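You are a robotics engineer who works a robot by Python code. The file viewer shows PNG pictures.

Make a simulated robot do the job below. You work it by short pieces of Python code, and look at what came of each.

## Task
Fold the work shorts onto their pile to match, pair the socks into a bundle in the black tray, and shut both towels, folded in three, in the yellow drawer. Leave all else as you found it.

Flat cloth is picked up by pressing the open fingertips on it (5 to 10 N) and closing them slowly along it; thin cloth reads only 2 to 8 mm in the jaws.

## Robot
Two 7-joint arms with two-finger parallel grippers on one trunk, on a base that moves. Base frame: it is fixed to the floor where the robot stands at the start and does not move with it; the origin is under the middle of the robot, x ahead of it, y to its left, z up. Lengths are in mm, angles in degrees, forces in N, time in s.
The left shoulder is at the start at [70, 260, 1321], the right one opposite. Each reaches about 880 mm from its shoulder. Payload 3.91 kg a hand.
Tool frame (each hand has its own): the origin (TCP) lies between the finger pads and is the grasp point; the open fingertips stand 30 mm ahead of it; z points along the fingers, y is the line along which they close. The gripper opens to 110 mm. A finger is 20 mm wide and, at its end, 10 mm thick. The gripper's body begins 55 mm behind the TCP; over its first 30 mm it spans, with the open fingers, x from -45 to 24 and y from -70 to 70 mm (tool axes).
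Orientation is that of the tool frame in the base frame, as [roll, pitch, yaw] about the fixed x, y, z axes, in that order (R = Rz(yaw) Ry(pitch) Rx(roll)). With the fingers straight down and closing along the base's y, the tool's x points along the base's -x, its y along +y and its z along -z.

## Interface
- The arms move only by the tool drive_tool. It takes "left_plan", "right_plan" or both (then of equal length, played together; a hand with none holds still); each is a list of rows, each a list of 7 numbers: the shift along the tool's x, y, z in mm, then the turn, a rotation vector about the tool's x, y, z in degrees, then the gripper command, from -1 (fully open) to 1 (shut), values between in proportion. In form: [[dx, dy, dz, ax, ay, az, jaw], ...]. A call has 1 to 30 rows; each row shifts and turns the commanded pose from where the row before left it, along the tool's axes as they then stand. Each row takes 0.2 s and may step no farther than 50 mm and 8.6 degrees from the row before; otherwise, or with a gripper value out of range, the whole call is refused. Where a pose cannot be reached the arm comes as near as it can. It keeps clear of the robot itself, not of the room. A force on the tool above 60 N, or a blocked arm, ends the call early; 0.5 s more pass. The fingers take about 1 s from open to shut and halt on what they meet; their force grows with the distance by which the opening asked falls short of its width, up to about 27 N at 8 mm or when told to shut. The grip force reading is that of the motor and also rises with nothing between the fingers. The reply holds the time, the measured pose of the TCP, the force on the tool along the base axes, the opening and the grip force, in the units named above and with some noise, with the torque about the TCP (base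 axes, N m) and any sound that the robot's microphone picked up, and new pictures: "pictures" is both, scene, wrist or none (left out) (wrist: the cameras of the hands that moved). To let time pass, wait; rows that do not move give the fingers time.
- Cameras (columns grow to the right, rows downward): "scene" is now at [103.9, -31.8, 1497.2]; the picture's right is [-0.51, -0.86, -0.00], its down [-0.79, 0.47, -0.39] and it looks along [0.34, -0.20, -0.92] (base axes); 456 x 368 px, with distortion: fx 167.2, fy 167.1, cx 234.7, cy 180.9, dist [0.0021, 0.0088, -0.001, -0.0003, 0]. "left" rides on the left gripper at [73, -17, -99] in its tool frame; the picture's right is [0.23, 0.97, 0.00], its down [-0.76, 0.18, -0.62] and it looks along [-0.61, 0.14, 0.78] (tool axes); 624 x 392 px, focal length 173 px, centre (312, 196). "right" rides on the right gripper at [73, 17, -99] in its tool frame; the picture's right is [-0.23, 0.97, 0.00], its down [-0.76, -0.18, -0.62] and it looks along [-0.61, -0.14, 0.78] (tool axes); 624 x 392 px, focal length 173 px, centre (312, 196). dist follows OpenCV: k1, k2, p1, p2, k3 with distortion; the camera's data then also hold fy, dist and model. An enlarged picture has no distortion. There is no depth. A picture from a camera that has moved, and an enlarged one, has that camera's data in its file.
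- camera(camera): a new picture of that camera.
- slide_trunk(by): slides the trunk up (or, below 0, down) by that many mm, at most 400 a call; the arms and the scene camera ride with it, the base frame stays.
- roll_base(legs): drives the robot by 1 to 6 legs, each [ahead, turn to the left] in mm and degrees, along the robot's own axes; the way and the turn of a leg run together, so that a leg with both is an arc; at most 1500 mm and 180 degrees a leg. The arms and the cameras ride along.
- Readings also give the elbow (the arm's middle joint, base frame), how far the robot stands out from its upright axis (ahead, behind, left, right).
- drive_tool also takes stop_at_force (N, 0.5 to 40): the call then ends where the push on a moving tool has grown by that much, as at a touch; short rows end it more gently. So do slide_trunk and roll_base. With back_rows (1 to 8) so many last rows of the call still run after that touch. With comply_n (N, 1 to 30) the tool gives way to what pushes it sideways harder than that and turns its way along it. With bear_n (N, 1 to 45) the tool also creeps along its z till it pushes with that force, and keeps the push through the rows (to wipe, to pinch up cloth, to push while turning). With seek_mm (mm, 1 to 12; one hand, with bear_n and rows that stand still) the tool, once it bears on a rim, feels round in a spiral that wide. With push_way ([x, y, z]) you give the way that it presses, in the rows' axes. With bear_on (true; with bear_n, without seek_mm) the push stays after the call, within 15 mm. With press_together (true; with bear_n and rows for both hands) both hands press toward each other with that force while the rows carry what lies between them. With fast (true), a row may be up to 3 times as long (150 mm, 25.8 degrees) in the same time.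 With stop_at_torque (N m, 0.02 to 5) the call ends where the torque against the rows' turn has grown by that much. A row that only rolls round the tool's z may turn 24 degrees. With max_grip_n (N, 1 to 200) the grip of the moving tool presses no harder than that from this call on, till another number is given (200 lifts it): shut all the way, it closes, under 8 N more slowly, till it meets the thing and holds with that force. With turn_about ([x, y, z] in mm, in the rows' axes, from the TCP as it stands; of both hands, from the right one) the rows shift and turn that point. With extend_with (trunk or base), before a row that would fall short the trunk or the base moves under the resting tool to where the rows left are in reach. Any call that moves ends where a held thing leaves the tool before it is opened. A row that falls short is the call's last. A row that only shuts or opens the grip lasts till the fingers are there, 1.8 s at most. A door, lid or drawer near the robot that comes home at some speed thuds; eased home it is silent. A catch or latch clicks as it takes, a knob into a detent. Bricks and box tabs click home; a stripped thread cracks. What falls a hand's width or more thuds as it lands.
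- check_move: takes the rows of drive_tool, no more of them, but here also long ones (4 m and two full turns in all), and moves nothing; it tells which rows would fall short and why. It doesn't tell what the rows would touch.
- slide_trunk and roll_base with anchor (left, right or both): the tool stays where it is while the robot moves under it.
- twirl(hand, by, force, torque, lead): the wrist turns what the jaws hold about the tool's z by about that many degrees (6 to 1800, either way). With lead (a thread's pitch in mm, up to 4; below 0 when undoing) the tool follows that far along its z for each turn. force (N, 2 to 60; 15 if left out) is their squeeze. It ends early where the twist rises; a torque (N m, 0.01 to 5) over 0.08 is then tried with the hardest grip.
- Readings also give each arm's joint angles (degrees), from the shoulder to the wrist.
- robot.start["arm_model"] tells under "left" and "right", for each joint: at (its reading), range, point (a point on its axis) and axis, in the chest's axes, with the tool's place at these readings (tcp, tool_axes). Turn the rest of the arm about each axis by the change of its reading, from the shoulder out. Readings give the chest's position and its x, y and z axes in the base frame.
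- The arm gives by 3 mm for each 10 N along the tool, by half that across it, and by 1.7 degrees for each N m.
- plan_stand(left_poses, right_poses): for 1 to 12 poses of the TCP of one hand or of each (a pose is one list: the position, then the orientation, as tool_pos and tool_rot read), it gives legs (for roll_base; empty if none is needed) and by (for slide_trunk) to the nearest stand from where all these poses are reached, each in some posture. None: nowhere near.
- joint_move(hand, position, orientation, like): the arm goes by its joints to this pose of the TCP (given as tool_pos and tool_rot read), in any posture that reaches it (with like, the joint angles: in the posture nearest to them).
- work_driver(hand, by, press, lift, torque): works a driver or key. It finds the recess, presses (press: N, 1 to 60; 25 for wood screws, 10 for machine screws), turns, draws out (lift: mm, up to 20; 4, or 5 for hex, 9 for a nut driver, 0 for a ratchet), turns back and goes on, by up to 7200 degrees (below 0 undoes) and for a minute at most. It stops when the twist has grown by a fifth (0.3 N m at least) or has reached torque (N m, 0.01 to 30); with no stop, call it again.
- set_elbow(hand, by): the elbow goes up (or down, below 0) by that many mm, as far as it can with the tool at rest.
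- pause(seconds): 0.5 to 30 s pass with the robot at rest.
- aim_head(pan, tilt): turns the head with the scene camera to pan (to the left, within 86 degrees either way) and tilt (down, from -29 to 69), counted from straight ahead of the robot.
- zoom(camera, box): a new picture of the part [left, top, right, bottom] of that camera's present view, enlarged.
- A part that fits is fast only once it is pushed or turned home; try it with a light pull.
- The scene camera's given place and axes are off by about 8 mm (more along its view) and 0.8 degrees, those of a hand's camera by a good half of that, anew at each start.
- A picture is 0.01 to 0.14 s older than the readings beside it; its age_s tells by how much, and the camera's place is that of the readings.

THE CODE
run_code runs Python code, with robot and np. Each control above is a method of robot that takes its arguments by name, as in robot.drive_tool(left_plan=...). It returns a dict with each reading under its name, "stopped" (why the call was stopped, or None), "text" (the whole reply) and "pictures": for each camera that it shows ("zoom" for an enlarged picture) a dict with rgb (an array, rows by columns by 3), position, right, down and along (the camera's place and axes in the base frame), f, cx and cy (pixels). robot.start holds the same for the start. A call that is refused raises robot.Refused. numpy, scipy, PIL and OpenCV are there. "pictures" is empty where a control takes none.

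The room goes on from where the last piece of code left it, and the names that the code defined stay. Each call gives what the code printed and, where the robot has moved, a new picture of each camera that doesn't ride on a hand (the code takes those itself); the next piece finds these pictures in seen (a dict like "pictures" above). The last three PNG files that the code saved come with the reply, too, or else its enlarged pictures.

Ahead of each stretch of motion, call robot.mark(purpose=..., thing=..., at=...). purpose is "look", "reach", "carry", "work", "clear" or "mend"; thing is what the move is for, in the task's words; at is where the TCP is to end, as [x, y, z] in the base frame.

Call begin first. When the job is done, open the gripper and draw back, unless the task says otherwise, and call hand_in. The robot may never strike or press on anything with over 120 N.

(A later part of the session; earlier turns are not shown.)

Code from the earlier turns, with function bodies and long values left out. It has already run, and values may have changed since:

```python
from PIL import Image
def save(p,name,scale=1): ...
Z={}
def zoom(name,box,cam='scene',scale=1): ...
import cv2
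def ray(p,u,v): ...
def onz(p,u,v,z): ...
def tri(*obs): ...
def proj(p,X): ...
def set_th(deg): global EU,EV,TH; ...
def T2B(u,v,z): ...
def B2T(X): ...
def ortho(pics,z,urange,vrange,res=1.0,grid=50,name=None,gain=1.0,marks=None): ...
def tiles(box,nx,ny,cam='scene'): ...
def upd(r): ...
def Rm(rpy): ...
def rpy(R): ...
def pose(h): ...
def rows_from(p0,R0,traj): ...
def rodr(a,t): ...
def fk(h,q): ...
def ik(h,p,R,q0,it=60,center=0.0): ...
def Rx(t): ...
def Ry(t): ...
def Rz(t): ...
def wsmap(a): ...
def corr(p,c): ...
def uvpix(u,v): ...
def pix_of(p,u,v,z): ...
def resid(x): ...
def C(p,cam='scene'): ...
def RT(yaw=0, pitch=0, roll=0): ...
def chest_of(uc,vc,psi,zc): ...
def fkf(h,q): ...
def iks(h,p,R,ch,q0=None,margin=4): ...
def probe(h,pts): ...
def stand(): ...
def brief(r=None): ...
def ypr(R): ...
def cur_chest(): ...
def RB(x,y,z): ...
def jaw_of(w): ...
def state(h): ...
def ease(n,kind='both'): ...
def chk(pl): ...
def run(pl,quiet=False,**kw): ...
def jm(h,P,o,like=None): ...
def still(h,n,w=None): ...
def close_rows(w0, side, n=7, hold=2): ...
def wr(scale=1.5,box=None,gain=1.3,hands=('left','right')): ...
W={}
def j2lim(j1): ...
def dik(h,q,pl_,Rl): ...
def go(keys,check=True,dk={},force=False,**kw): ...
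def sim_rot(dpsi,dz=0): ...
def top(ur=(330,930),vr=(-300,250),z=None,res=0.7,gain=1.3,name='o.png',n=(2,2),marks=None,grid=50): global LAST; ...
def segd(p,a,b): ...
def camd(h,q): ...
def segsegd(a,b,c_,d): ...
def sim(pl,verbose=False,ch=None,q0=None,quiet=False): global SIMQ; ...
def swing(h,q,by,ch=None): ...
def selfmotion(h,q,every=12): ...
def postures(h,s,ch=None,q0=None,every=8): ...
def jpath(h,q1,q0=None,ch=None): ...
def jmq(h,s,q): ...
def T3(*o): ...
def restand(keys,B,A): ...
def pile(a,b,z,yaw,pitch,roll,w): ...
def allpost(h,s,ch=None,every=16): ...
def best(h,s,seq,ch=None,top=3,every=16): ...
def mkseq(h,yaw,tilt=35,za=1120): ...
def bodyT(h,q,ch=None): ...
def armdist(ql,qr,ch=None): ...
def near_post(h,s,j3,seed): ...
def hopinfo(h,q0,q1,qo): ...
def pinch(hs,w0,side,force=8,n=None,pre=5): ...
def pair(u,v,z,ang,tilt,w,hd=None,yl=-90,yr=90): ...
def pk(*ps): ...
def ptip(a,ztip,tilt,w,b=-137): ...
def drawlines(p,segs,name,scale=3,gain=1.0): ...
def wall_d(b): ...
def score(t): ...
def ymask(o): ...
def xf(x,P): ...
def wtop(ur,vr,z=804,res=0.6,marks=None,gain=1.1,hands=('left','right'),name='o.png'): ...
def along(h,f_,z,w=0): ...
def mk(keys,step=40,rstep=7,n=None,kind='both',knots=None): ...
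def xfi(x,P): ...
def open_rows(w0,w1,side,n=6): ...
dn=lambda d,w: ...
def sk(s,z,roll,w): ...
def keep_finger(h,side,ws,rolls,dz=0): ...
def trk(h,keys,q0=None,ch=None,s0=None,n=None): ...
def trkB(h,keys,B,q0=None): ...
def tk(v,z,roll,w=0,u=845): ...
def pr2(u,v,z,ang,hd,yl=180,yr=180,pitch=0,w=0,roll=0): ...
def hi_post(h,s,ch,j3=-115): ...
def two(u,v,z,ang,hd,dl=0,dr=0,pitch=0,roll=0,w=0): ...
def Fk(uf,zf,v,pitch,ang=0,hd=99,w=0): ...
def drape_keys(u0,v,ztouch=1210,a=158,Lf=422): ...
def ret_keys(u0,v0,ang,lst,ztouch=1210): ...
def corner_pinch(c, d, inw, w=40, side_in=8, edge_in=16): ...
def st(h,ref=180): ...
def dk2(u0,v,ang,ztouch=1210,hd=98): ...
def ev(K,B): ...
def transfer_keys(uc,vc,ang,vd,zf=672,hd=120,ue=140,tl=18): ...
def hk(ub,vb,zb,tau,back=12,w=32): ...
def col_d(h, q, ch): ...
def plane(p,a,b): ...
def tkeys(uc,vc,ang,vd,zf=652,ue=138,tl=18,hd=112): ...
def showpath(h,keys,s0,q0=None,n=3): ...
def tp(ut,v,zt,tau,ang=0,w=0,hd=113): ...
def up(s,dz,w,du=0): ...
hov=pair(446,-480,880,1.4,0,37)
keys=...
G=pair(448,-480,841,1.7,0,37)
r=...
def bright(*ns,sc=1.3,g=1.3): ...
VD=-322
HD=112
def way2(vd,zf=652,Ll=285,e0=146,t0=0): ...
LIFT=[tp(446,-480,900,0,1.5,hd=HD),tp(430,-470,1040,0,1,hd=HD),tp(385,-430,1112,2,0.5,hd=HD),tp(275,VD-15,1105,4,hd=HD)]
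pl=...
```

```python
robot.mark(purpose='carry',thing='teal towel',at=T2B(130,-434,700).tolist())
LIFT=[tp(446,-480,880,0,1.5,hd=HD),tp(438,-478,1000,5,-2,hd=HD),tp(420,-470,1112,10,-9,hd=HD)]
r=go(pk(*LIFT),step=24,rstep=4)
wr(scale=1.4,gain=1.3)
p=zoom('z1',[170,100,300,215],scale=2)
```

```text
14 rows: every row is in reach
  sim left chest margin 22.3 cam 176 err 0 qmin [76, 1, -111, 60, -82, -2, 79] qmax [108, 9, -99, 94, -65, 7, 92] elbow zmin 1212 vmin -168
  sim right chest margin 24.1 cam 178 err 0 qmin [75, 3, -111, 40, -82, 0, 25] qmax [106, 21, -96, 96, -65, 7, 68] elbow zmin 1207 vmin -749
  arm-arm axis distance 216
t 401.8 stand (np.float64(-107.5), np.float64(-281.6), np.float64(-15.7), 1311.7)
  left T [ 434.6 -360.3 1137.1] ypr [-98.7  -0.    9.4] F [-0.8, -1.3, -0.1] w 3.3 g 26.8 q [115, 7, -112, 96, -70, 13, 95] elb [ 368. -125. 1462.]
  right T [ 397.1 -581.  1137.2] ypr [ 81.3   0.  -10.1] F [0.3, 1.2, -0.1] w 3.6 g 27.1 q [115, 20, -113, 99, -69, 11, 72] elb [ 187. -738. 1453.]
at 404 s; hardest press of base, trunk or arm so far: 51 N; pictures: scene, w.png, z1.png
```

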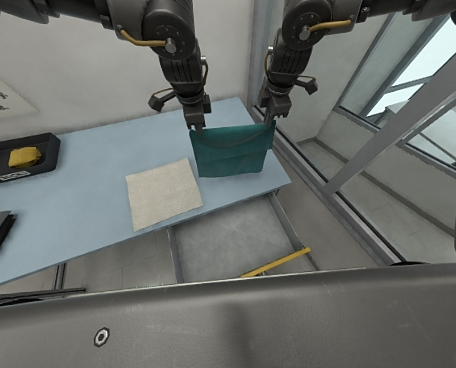

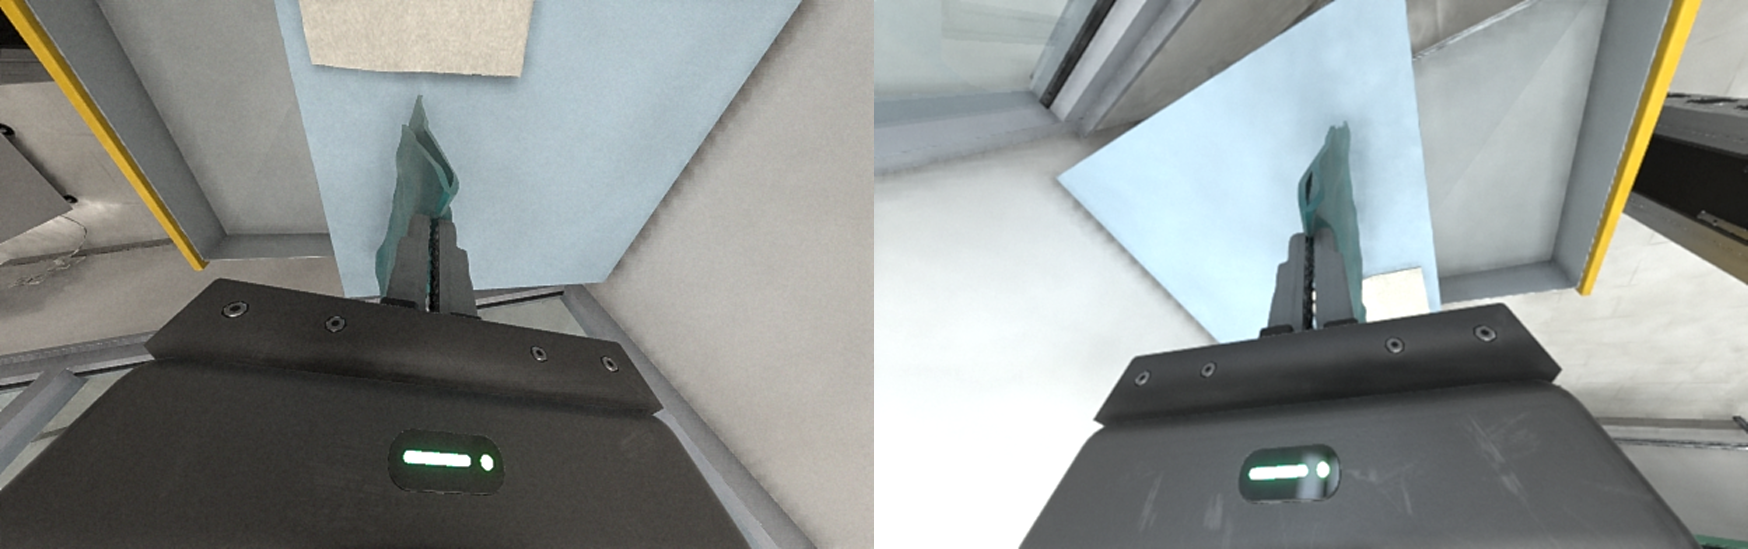

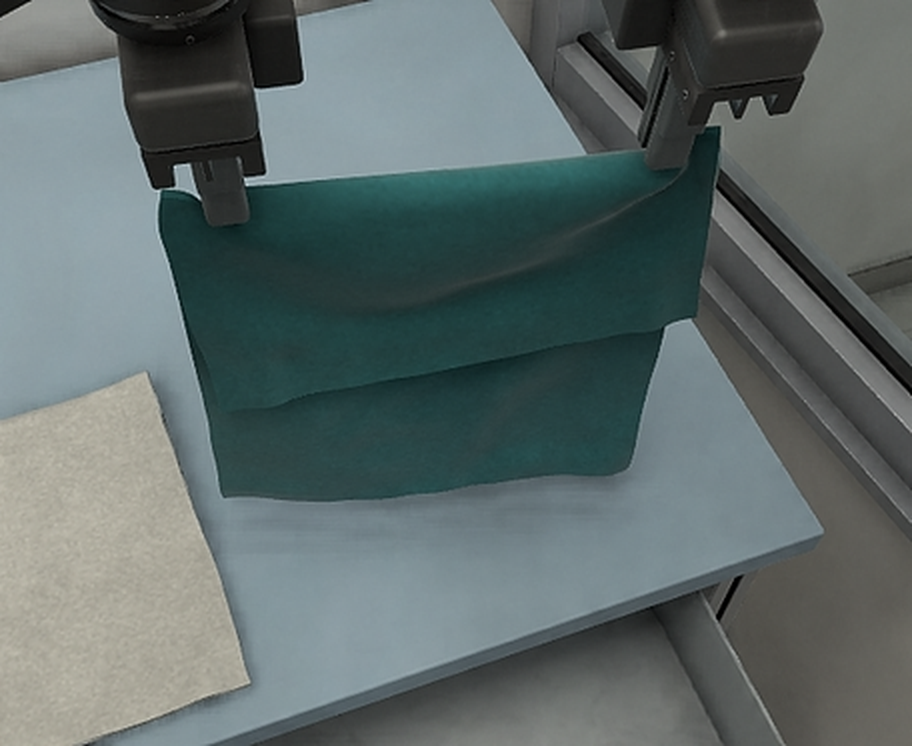

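```python
ph=C(Z['z1']); wl=C(W['left'],'left'); wr_=C(W['right'],'right')
print('flapL',T3((ph,229/2,410/2),(wl,403/1.4,124/1.4)))
print('longL',T3((ph,223/2,496/2),(wl,420/1.4,95/1.4)))
print('flapR',T3((ph,696/2,318/2),(wr_,(1346-874)/1.4,121/1.4)))
print('longR',T3((ph,628/2,470/2),(wr_,(1332-874)/1.4,126/1.4)))
for h in ('left','right'):
    p,R=pose(h); print(B2T(p+R@np.array([0,0,30])).round())
a=zoom('zl',[240,50,380,180],cam='left',scale=1.1); b=zoom('zr',[250,60,390,190],cam='right',scale=1.1); bright('zl','zr')
```

```text
flapL (array([ 432.4, -333.7,  954.3]), [5.6, 5.6])
longL (array([ 462.7, -316. ,  821.6]), [2.9, 2.9])
flapR (array([ 377. , -622.9,  987.7]), [0.5, 0.5])
longR (array([ 407.2, -609.8,  795.9]), [12.9, 12.9])
[ 439. -361. 1108.]
[ 402. -582. 1108.]
at 404 s; hardest press of base, trunk or arm so far: 51 N; pictures: zl.png, zr.png, w.png
```

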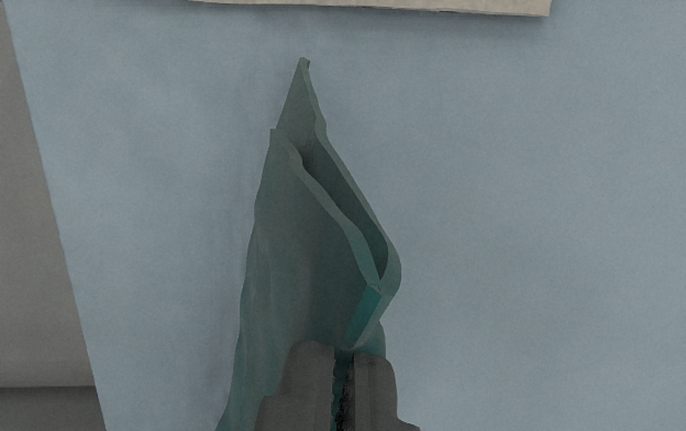

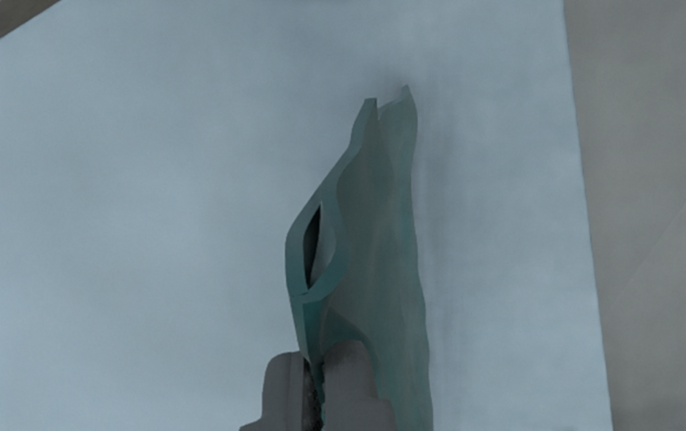

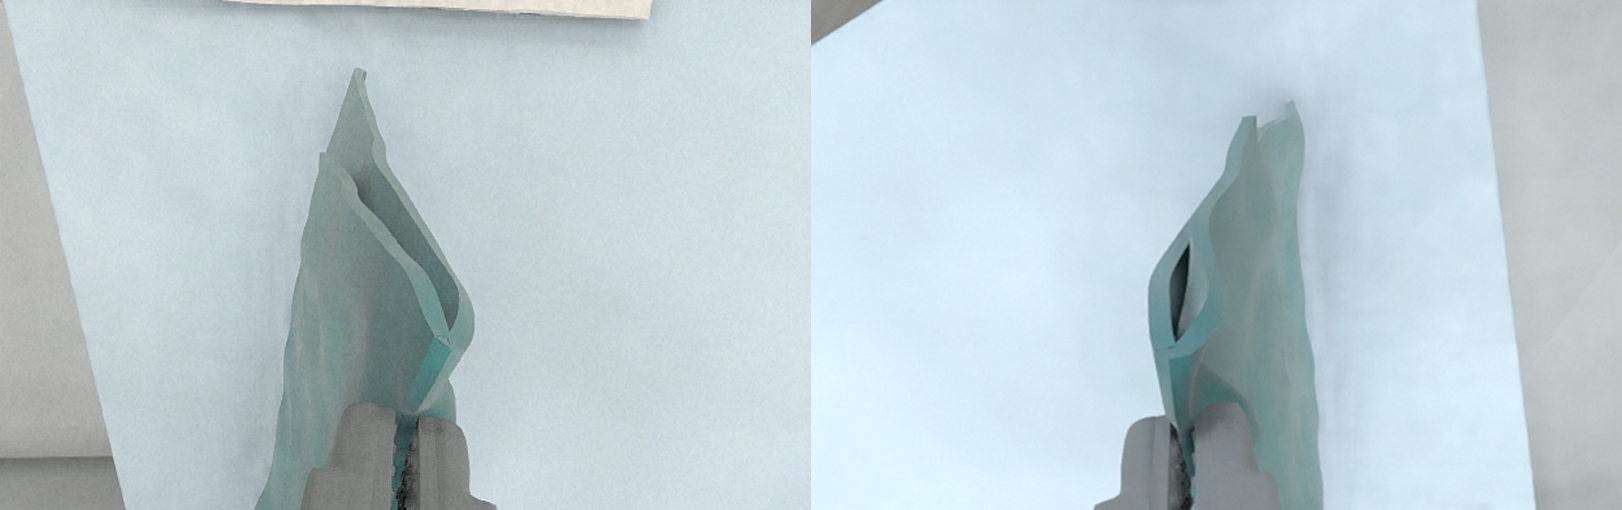

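```python
r=upd(robot.roll_base(legs=[[-115,10]])); brief(r)
K=way2(-330,Ll=288)
pl=mk(pk(tp(262,-335,1100,6,hd=HD),*K),step=45); chk(pl); sim(pl)
```

```text
t 406.2 stand (np.float64(-218.0), np.float64(-266.7), np.float64(-5.3), 1311.7)
  left T [ 331.6 -244.  1135.4] ypr [-88.8  -0.2   9.6] F [-0.2, -1.6, 0.1] w 3.6 g 27.2 q [115, 7, -112, 96, -70, 13, 95] elb [ 220.  -23. 1462.]
  right T [ 334.  -468.3 1136. ] ypr [91.4  0.1 -9.9] F [0.3, 1.3, -0.3] w 3.6 g 26.8 q [115, 20, -113, 99, -69, 11, 72] elb [ 152. -658. 1453.]
22 rows: every row is in reach
  sim left chest margin 16.1 cam 180 err 0 qmin [61, -3, -137, 92, -70, -48, 97] qmax [116, 11, -108, 127, -49, 13, 124] elbow zmin 1106 vmin -80
  sim right chest margin 33.6 cam 166 err 0 qmin [60, 15, -134, 98, -71, -51, 69] qmax [115, 21, -110, 130, -33, 11, 104] elbow zmin 1108 vmin -664
  arm-arm axis distance 213
at 407 s; hardest press of base, trunk or arm so far: 51 N; pictures: scene
```

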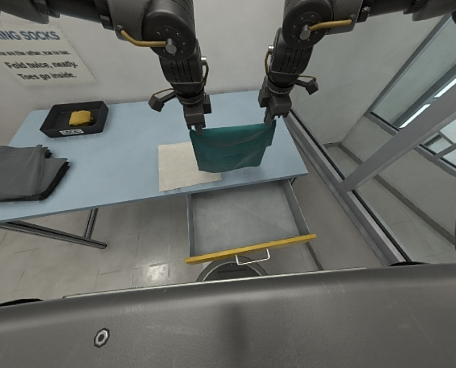

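```python
VD=-350; zt=653+288
KA=[tp(258,VD-2,1098,6,hd=HD),tp(175,VD,1010,2,hd=HD),tp(128,VD,zt+16,0,hd=HD)]
r=go(pk(*KA),step=24,rstep=4)
p=zoom('z1',[175,140,305,255],scale=2)
wr(scale=1.4,gain=1.3)
```

```text
14 rows: every row is in reach
  sim left chest margin 23.4 cam 180 err 0 qmin [98, 1, -114, 98, -70, -7, 96] qmax [115, 9, -107, 127, -66, 13, 127] elbow zmin 1350 vmin -64
  sim right chest margin 42.2 cam 182 err 0 qmin [98, 20, -117, 101, -71, -11, 73] qmax [115, 23, -110, 134, -67, 11, 104] elbow zmin 1348 vmin -682
  arm-arm axis distance 214
t 412.8 stand (np.float64(-218.1), np.float64(-266.7), np.float64(-5.3), 1311.4)
  left T [ 125.7 -237.   988.1] ypr [-90.   -0.    0.4] F [-0.6, -1.2, -0.3] w 3.6 g 26.7 q [98, 1, -114, 127, -66, -8, 128] elb [ 246.  -64. 1352.]
  right T [ 125.2 -461.   988.2] ypr [89.9 -0.  -0.5] F [0.1, 0.9, -0.3] w 3.6 g 26.5 q [98, 21, -117, 134, -67, -11, 104] elb [ 176. -668. 1350.]
at 414 s; hardest press of base, trunk or arm so far: 51 N; pictures: scene, z1.png, w.png
```

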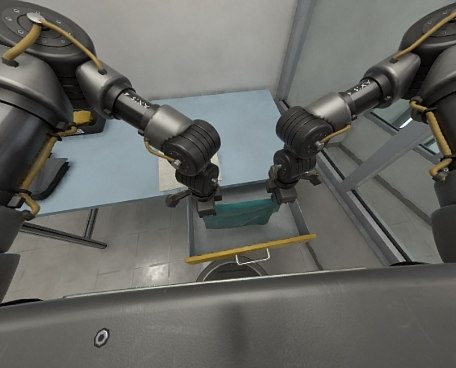

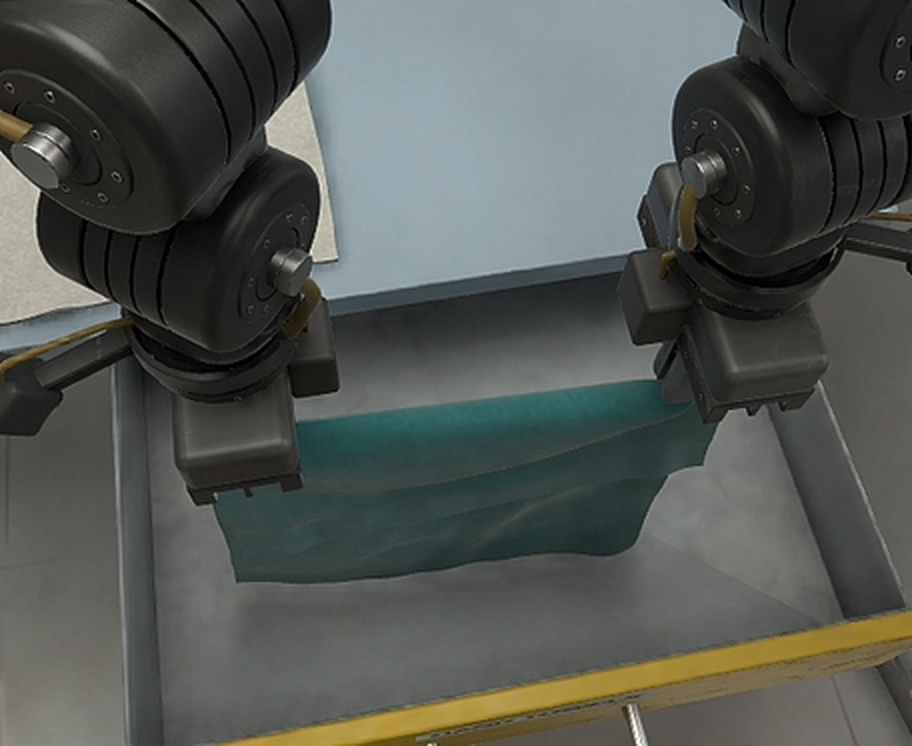

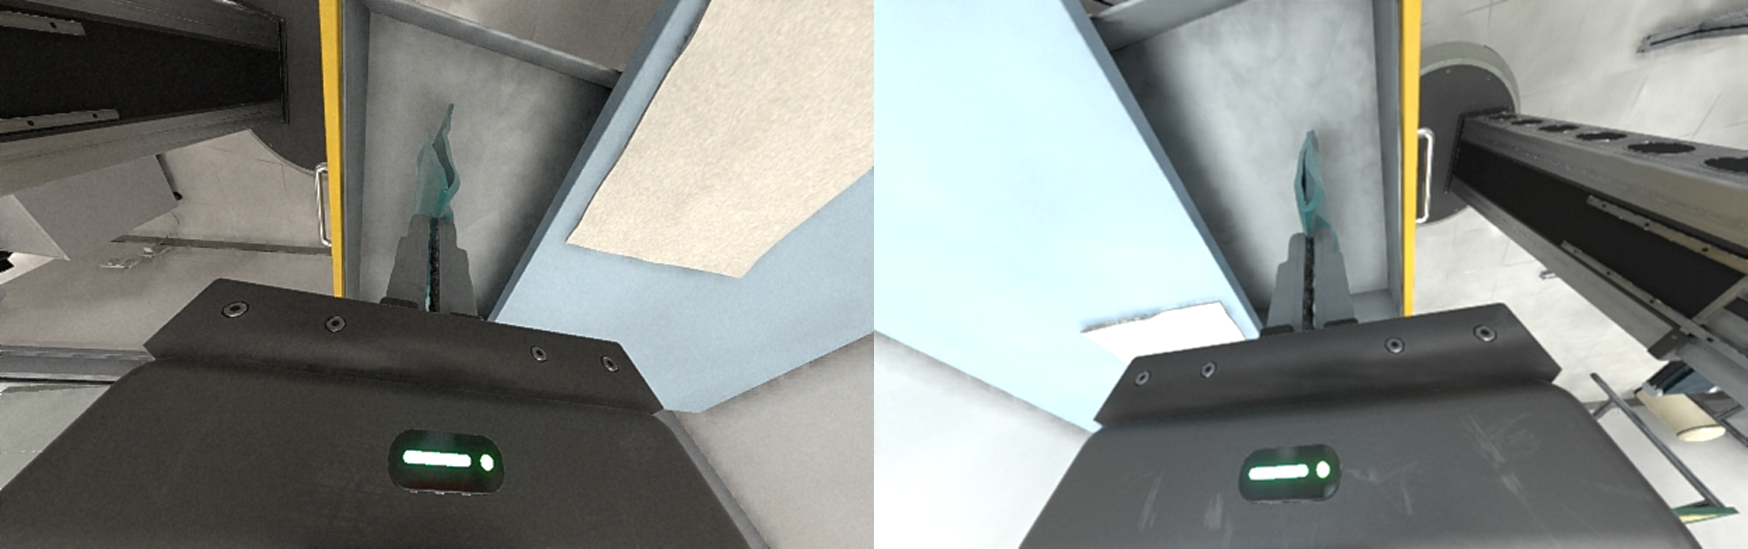

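```python
wl=C(W['left'],'left'); wr_=C(W['right'],'right')
print('floor LF',T3((wl,369/1.4,11/1.4),(wr_,(1388-874)/1.4,290/1.4)))
KB=[tp(142,VD,zt+3,0,hd=HD),tp(172,VD,zt-17,3,hd=HD),tp(222,VD,zt-72,12,hd=HD),tp(274,VD,zt-128,20,hd=HD)]
r=go(pk(*KB),step=22,rstep=4)
p=zoom('z1',[175,140,305,255],scale=2)
wr(scale=1.4,gain=1.3)
top((0,360),(-600,-120),z=655,res=0.6,gain=1.5);None
```

```text
floor LF (array([  21.2, -119.8,  655. ]), [2.0, 2.0])
11 rows: every row is in reach
  sim left chest margin 22.2 cam 186 err 0 qmin [82, 0, -129, 96, -66, -31, 101] qmax [98, 3, -114, 125, -56, -7, 126] elbow zmin 1242 vmin -66
  sim right chest margin 41.6 cam 176 err 0 qmin [80, 20, -123, 101, -67, -35, 71] qmax [98, 21, -117, 132, -48, -11, 102] elbow zmin 1230 vmin -672
  arm-arm axis distance 215
t 417.2 stand (np.float64(-218.1), np.float64(-266.7), np.float64(-5.3), 1311.3)
  left T [ 263.3 -238.3  840.5] ypr [-90.1   0.1  19.8] F [-0.2, -1.1, 0.4] w 3.3 g 27.7 q [80, 2, -125, 96, -58, -32, 99] elb [ 241.  -55. 1231.]
  right T [ 262.7 -462.5  840.5] ypr [ 90.    0.2 -19.7] F [0.3, 0.8, 0.0] w 3.3 g 27.2 q [80, 20, -124, 101, -48, -35, 71] elb [ 171. -662. 1230.]
at 418 s; hardest press of base, trunk or arm so far: 51 N; pictures: scene, z1.png, w.png, o.png
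```

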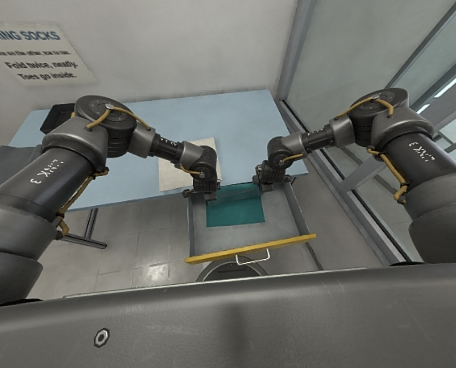

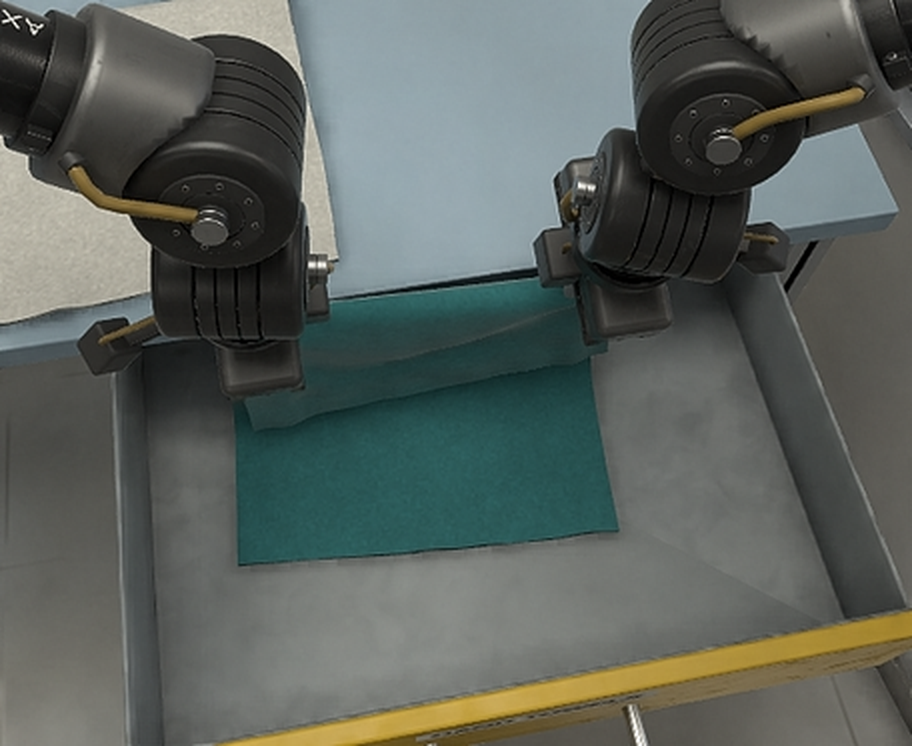

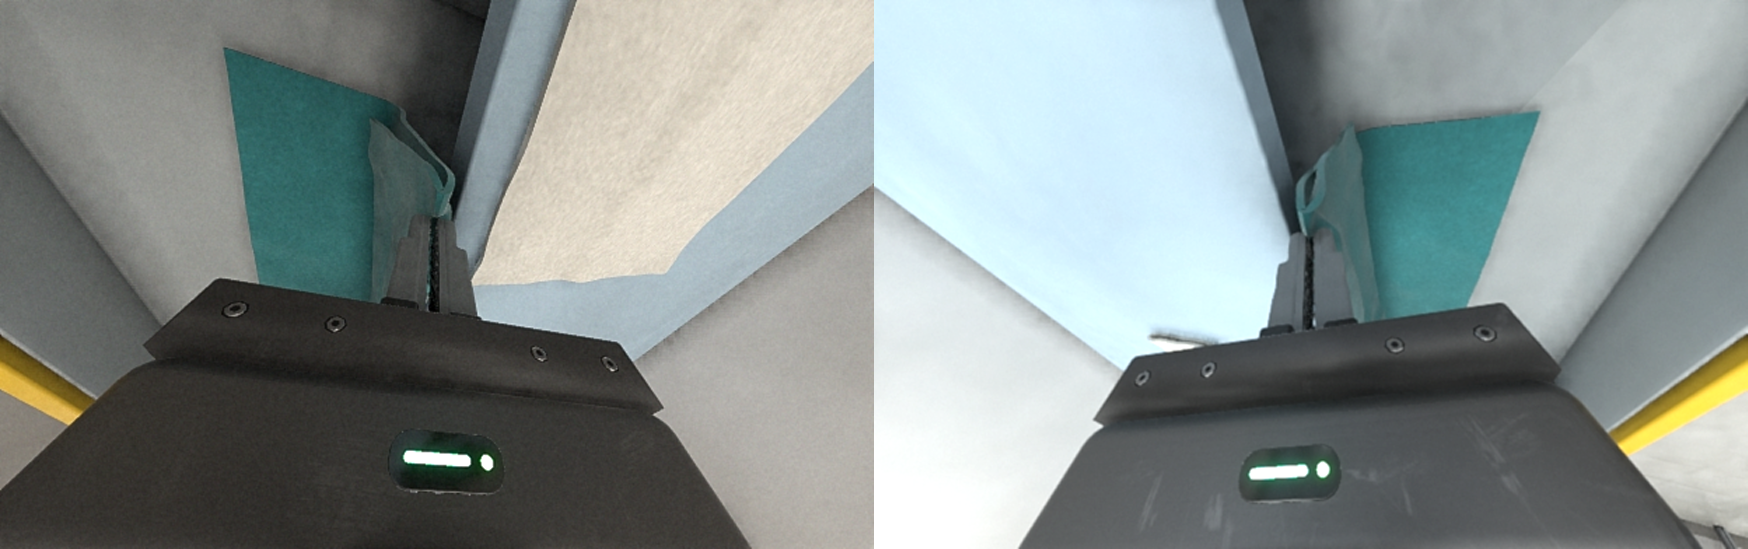

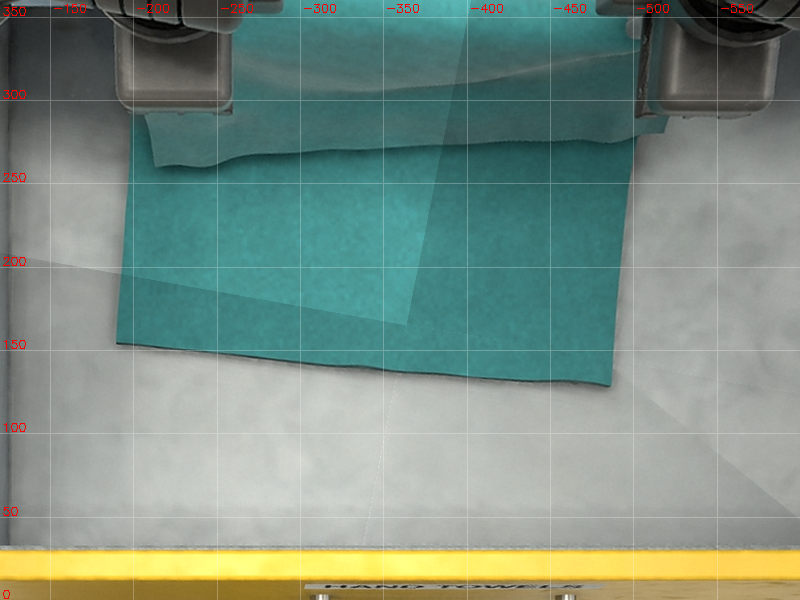

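```python
ph=C(Z['z1']); wl=C(W['left'],'left'); wr_=C(W['right'],'right')
print('flapL',T3((ph,253/2,431/2),(wl,371/1.4,119/1.4)))
print('flapR',T3((ph,607/2,350/2),(wr_,(1353-874)/1.4,125/1.4)))
print('E0L',T3((ph,238/2,565/2),(wl,224/1.4,47/1.4)))
print('E0R',T3((ph,619/2,531/2),(wr_,(1540-874)/1.4,112/1.4)))
a=zoom('zl',[220,40,360,170],cam='left',scale=1.1); b=zoom('zr',[270,60,410,190],cam='right',scale=1.1); bright('zl','zr',g=1.5)
```

```text
flapL (array([ 259.4, -210.4,  656.4]), [2.3, 2.3])
flapR (array([ 264.8, -504.9,  699.7]), [2.3, 2.3])
E0L (array([ 153.8, -185.9,  652.8]), [3.5, 3.5])
E0R (array([ 130.1, -482.9,  656.3]), [3.6, 3.6])
at 418 s; hardest press of base, trunk or arm so far: 51 N; pictures: zl.png, zr.png, w.png
```

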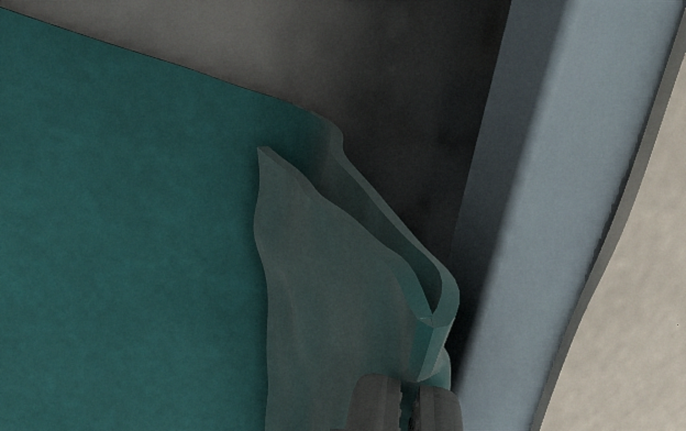

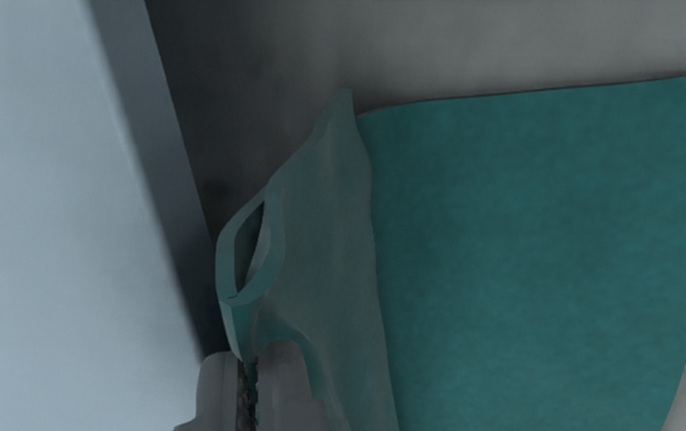

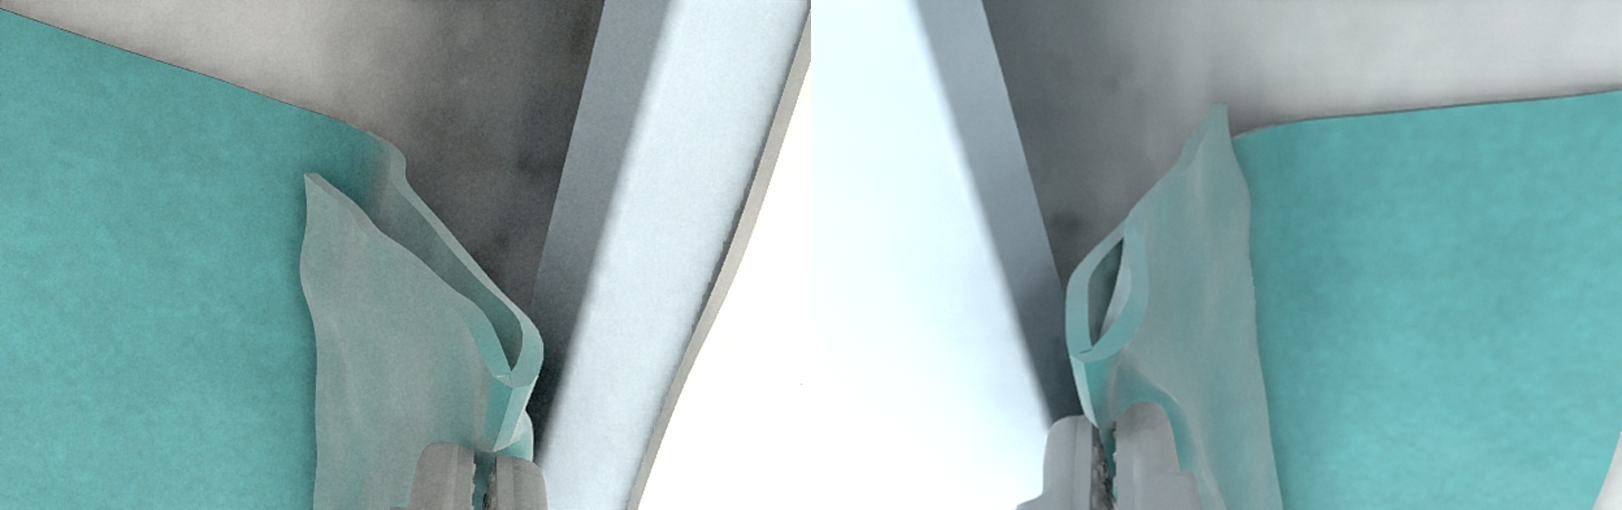

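```python
KC=[tp(236,VD,805,18,0.3,hd=HD),tp(203,VD,775,16,0.8,hd=HD),tp(166,VD,737,13,1.2,hd=HD),tp(132,VD,698,10,1.5,hd=HD),tp(110,VD,671,8,1.5,hd=HD)]
r=go(pk(*KC),step=18,rstep=4)
a=zoom('zl',[230,40,470,230],cam='left',scale=1.1); b=zoom('zr',[150,40,390,230],cam='right',scale=1.1); bright('zl','zr',g=1.5)
p=zoom('z1',[175,150,305,265],scale=2)
```

```text
14 rows: every row is in reach
  sim left chest margin 16.2 cam 185 err 0 qmin [60, -3, -132, 89, -61, -38, 100] qmax [80, 2, -125, 100, -50, -33, 107] elbow zmin 1105 vmin -79
  sim right chest margin 37.3 cam 172 err 0 qmin [61, 18, -131, 97, -50, -41, 66] qmax [80, 20, -124, 106, -38, -35, 75] elbow zmin 1117 vmin -664
  arm-arm axis distance 220
t 421.0 stand (np.float64(-218.1), np.float64(-266.7), np.float64(-5.3), 1310.9)
  left T [ 102.4 -237.8  701.3] ypr [-88.4   0.1   8.3] F [-0.3, -1.0, 1.5] w 3.3 g 27.2 q [57, 1, -125, 89, -54, -41, 95] elb [ 176.  -58. 1087.]
  right T [ 109.1 -461.3  700.9] ypr [91.6 -0.3 -8. ] F [0.2, 0.8, 0.8] w 3.6 g 26.7 q [58, 21, -124, 96, -42, -42, 62] elb [ 111. -665. 1102.]
at 421 s; hardest press of base, trunk or arm so far: 51 N; pictures: scene, zr.png, w.png, z1.png
```

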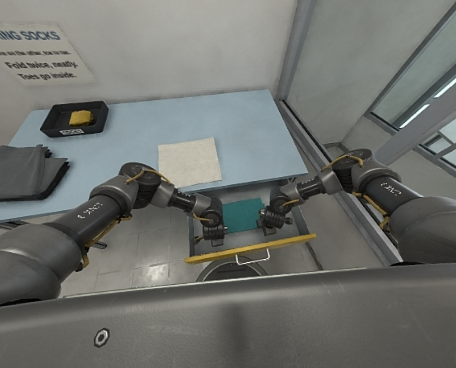

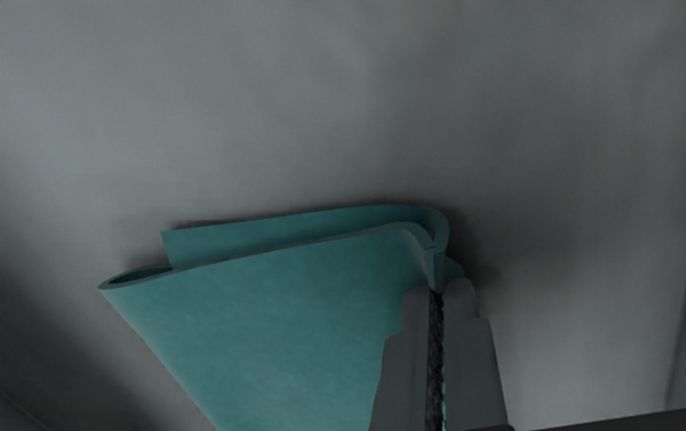

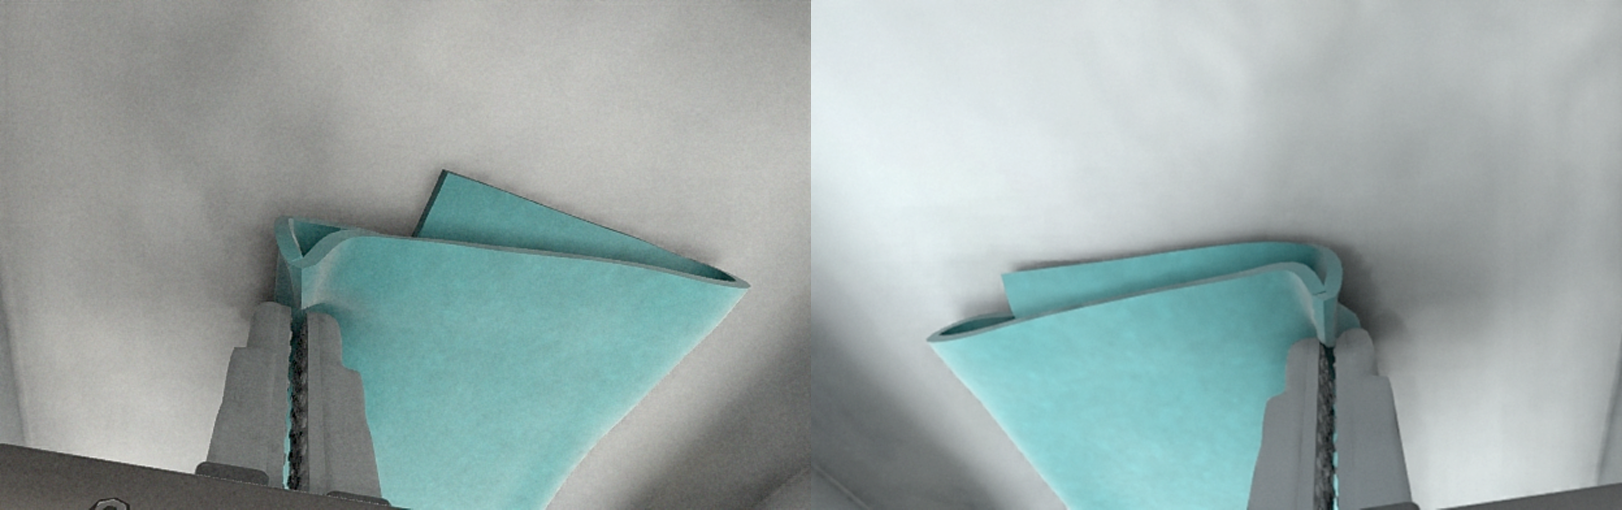

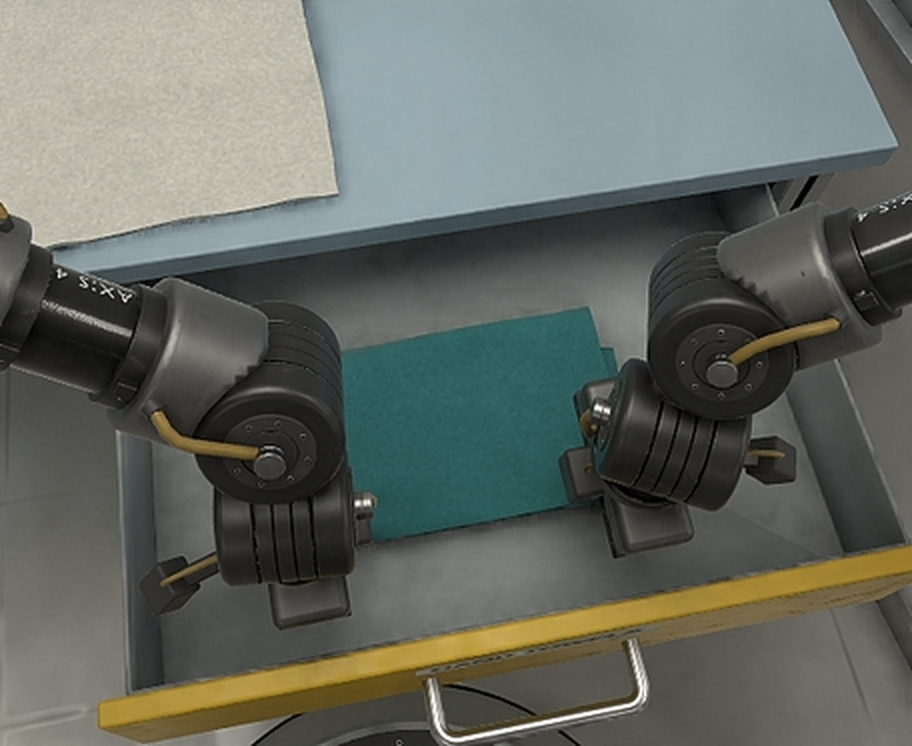

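```python
wtop((60,330),{'left':(-330,-150),'right':(-550,-370)},z=660,res=0.35,gain=1.6)
```

```text
at 421 s; hardest press of base, trunk or arm so far: 51 N; pictures: o.png
```

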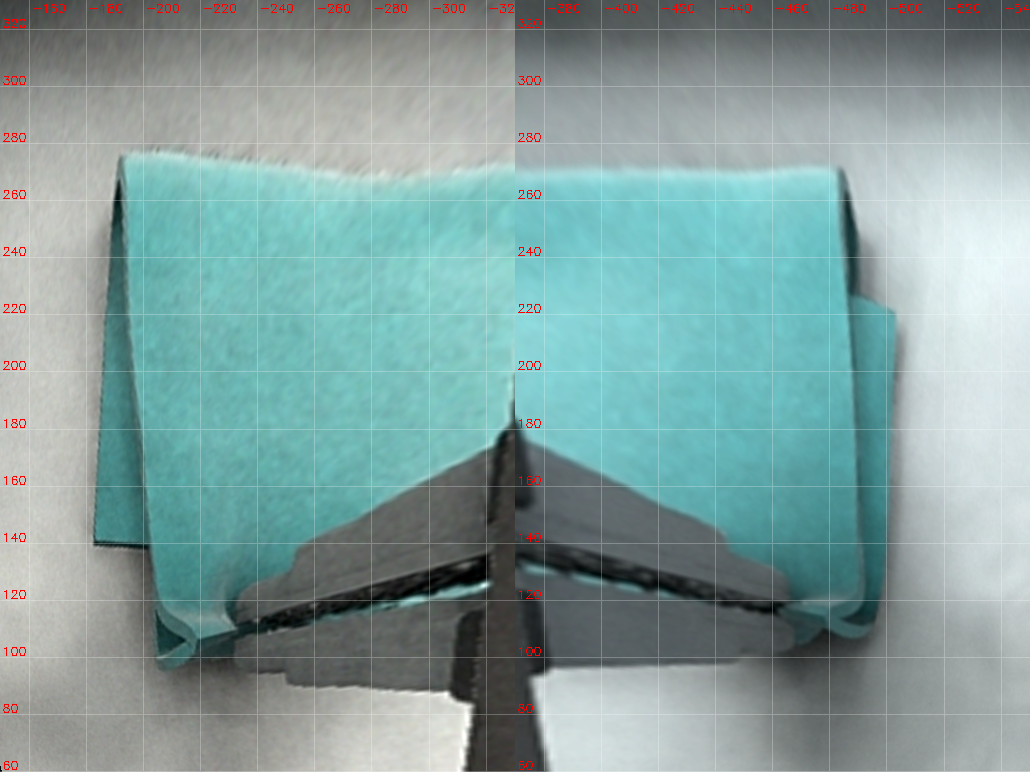

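```python
ph=C(Z['z1']); zl=C(Z['zl'],'left'); zr=C(Z['zr'],'right'); s_=1.3
print('apexR',T3((ph,588/2,307/2),(zr,(928-811)/s_,340/s_)))
print('flapR',T3((ph,613/2,348/2),(zr,(1002-811)/s_,274/s_)))
for z in (657,662,667): print(z,'apexL',B2T(onz(zl,749/s_,286/s_,z)).round(),'E0L',B2T(onz(zl,444/s_,171/s_,z)).round(),'head far',B2T(onz(ph,345/2,352/2,z)).round(),B2T(onz(ph,470/2,325/2,z)).round(),'head near',B2T(onz(ph,380/2,540/2,z)).round(),B2T(onz(ph,560/2,508/2,z)).round())
```

```text
apexR (array([ 256.2, -490.7,  672.1]), [2.5, 2.5])
flapR (array([ 221.4, -504.9,  661. ]), [2.1, 2.1])
657 apexL [ 279. -193.  657.] E0L [ 141. -183.  657.] head far [ 260. -288.  657.] [ 266. -395.  657.] head near [ 105. -293.  657.] [ 104. -432.  657.]
662 apexL [ 272. -192.  662.] E0L [ 139. -183.  662.] head far [ 258. -288.  662.] [ 263. -394.  662.] head near [ 103. -292.  662.] [ 103. -431.  662.]
667 apexL [ 265. -191.  667.] E0L [ 136. -182.  667.] head far [ 256. -288.  667.] [ 261. -394.  667.] head near [ 102. -292.  667.] [ 102. -431.  667.]
at 421 s; hardest press of base, trunk or arm so far: 51 N; pictures: none, as the robot has not moved
```

```python
robot.mark(purpose='clear',thing='teal towel',at=T2B(130,-462,800).tolist())
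r=run({h+'_plan':[[0,0,0,0,0,0,jaw_of(24)]] for h in ('left','right')},quiet=True)
A=stand(); B=(-108,-265,6.7,A[3])
hov=pair(439,-147,890,2,4,36)
pre={h:restand([hov[h]],B,A)[0] for h in hov}
k1=tp(112,VD,720,6,1.5,w=28,hd=HD); k2=tp(170,VD+20,835,4,-3,w=34,hd=HD)
r=go(pk(k1,k2,pre),step=34,rstep=5)
top((0,360),(-600,-120),z=662,res=0.6,gain=1.5,n=(1,1));None
```

```text
14 rows: every row is in reach
  sim left chest margin 19.5 cam 183 err 0 qmin [58, 1, -124, 79, -71, -40, 59] qmax [84, 17, -112, 109, -56, -5, 107] elbow zmin 1093 vmin -57
  sim right chest margin 26.4 cam 170 err 0 qmin [59, 4, -123, 74, -69, -42, 63] qmax [81, 22, -109, 114, -44, -7, 90] elbow zmin 1108 vmin -675
  arm-arm axis distance 215
t 425.1 stand (np.float64(-218.1), np.float64(-266.7), np.float64(-5.3), 1311.4)
  left T [ 360.5 -155.4  890.7] ypr [-100.     0.1    3.9] F [-0.7, -0.5, 0.2] w 35.4 g 0.1 q [84, 16, -113, 79, -62, -5, 59] elb [ 246.   36. 1258.]
  right T [ 322.  -375.6  890.3] ypr [80.1  0.2 -3.9] F [0.2, 0.0, -0.1] w 35.4 g 0.0 q [81, 5, -109, 74, -67, -7, 75] elb [ 197. -562. 1244.]
at 425 s; hardest press of base, trunk or arm so far: 51 N; pictures: scene, o.png
```

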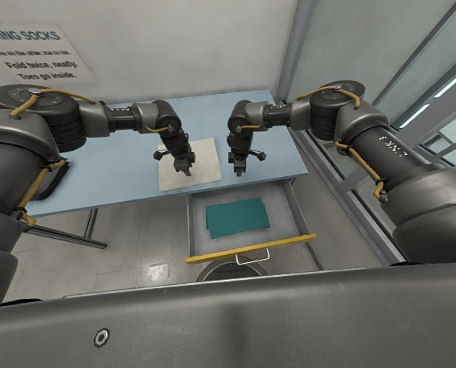

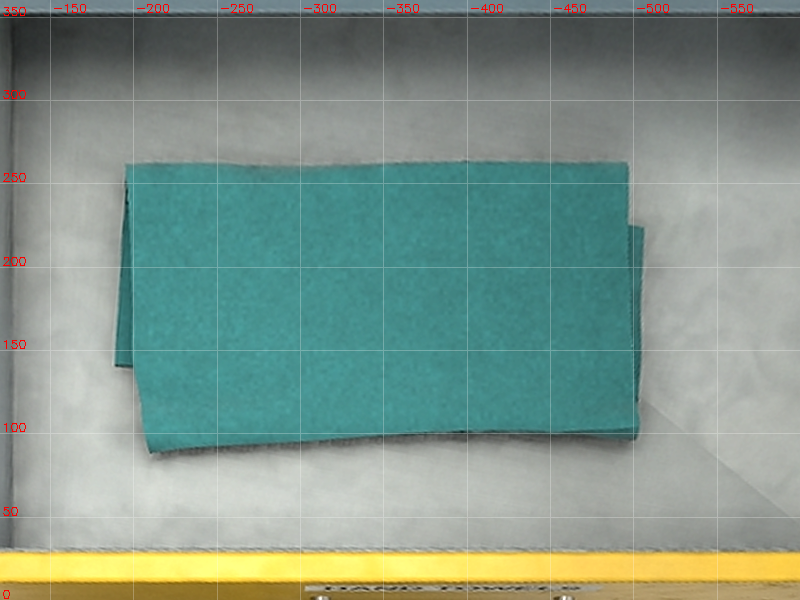

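```python
robot.mark(purpose='reach',thing='white towel',at=T2B(443,-260,836).tolist())
r=upd(robot.roll_base(legs=[[110,12]])); brief(r)
wtop((340,520),{'left':(-110,40),'right':(-340,-190)},z=805,res=0.25,marks=[hov['left'][:2],hov['right'][:2]],gain=1.0)
a=zoom('zl',[200,60,440,200],cam='left',scale=1.1); b=zoom('zr',[200,60,440,200],cam='right',scale=1.1); bright('zl','zr',g=0.9)
```

```text
t 427.0 stand (np.float64(-109.1), np.float64(-260.8), np.float64(6.7), 1311.4)
  left T [435.  -35.8 891.9] ypr [-87.9   0.1   4.1] F [-0.6, -0.6, 0.4] w 35.4 g 0.2 q [84, 16, -113, 79, -62, -5, 59] elb [ 284.  129. 1258.]
  right T [ 443.1 -260.   891.6] ypr [92.   0.3 -4.1] F [0.4, -0.1, 0.4] w 35.4 g 0.0 q [81, 5, -109, 74, -67, -7, 75] elb [ 361. -468. 1244.]
at 427 s; hardest press of base, trunk or arm so far: 51 N; pictures: scene, zl.png, zr.png, w.png
```

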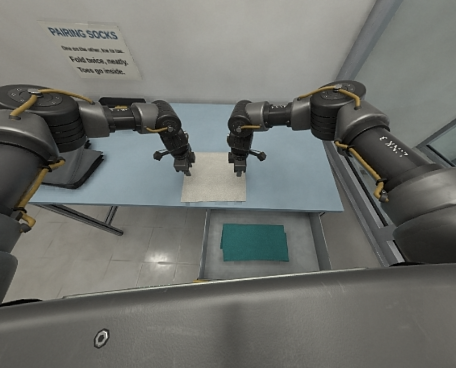

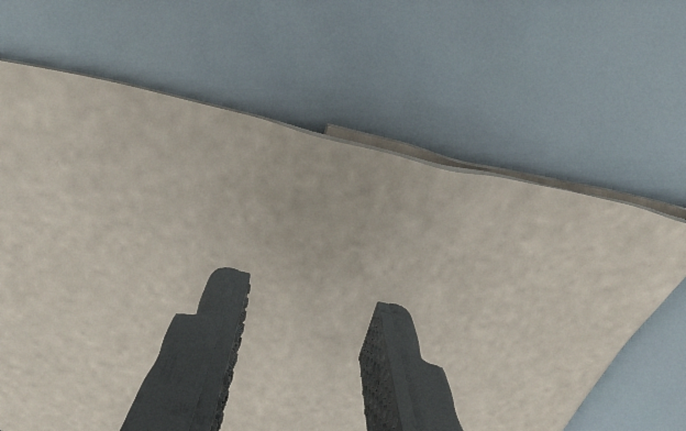

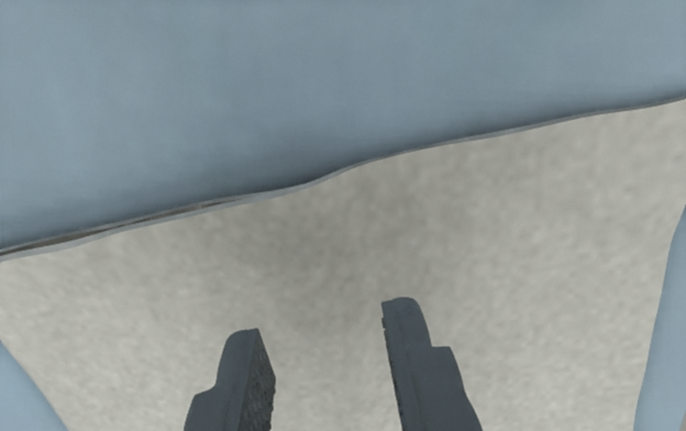

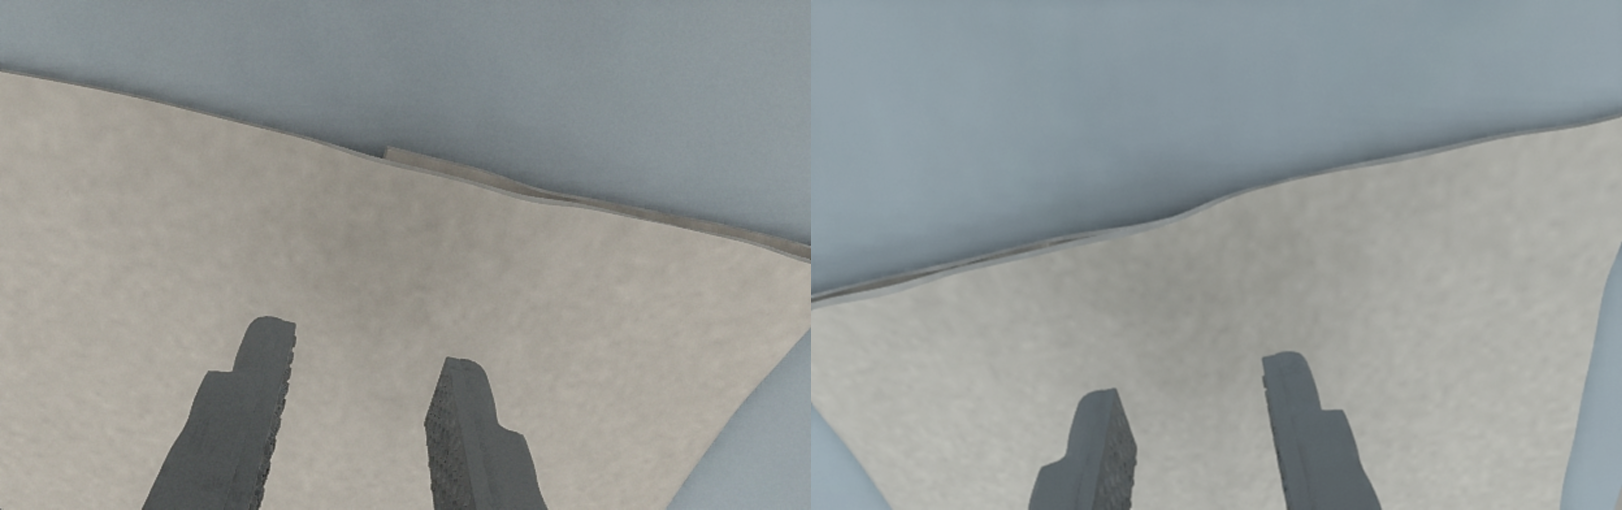

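```python
zl=C(Z['zl'],'left'); zr=C(Z['zr'],'right')
print('E0L',B2T(onz(zl,388/1.3,148/1.3,803)).round(),'step R',B2T(onz(zr,(1175-811)/1.3,217/1.3,806)).round())
wtop((290,630),{'left':(-130,40),'right':(-340,-170)},z=804,res=0.4,marks=[hov['left'][:2],hov['right'][:2]],gain=1.0)
```

```text
E0L [437.   6. 803.] step R [ 448. -292.  806.]
at 427 s; hardest press of base, trunk or arm so far: 51 N; pictures: o.png
```

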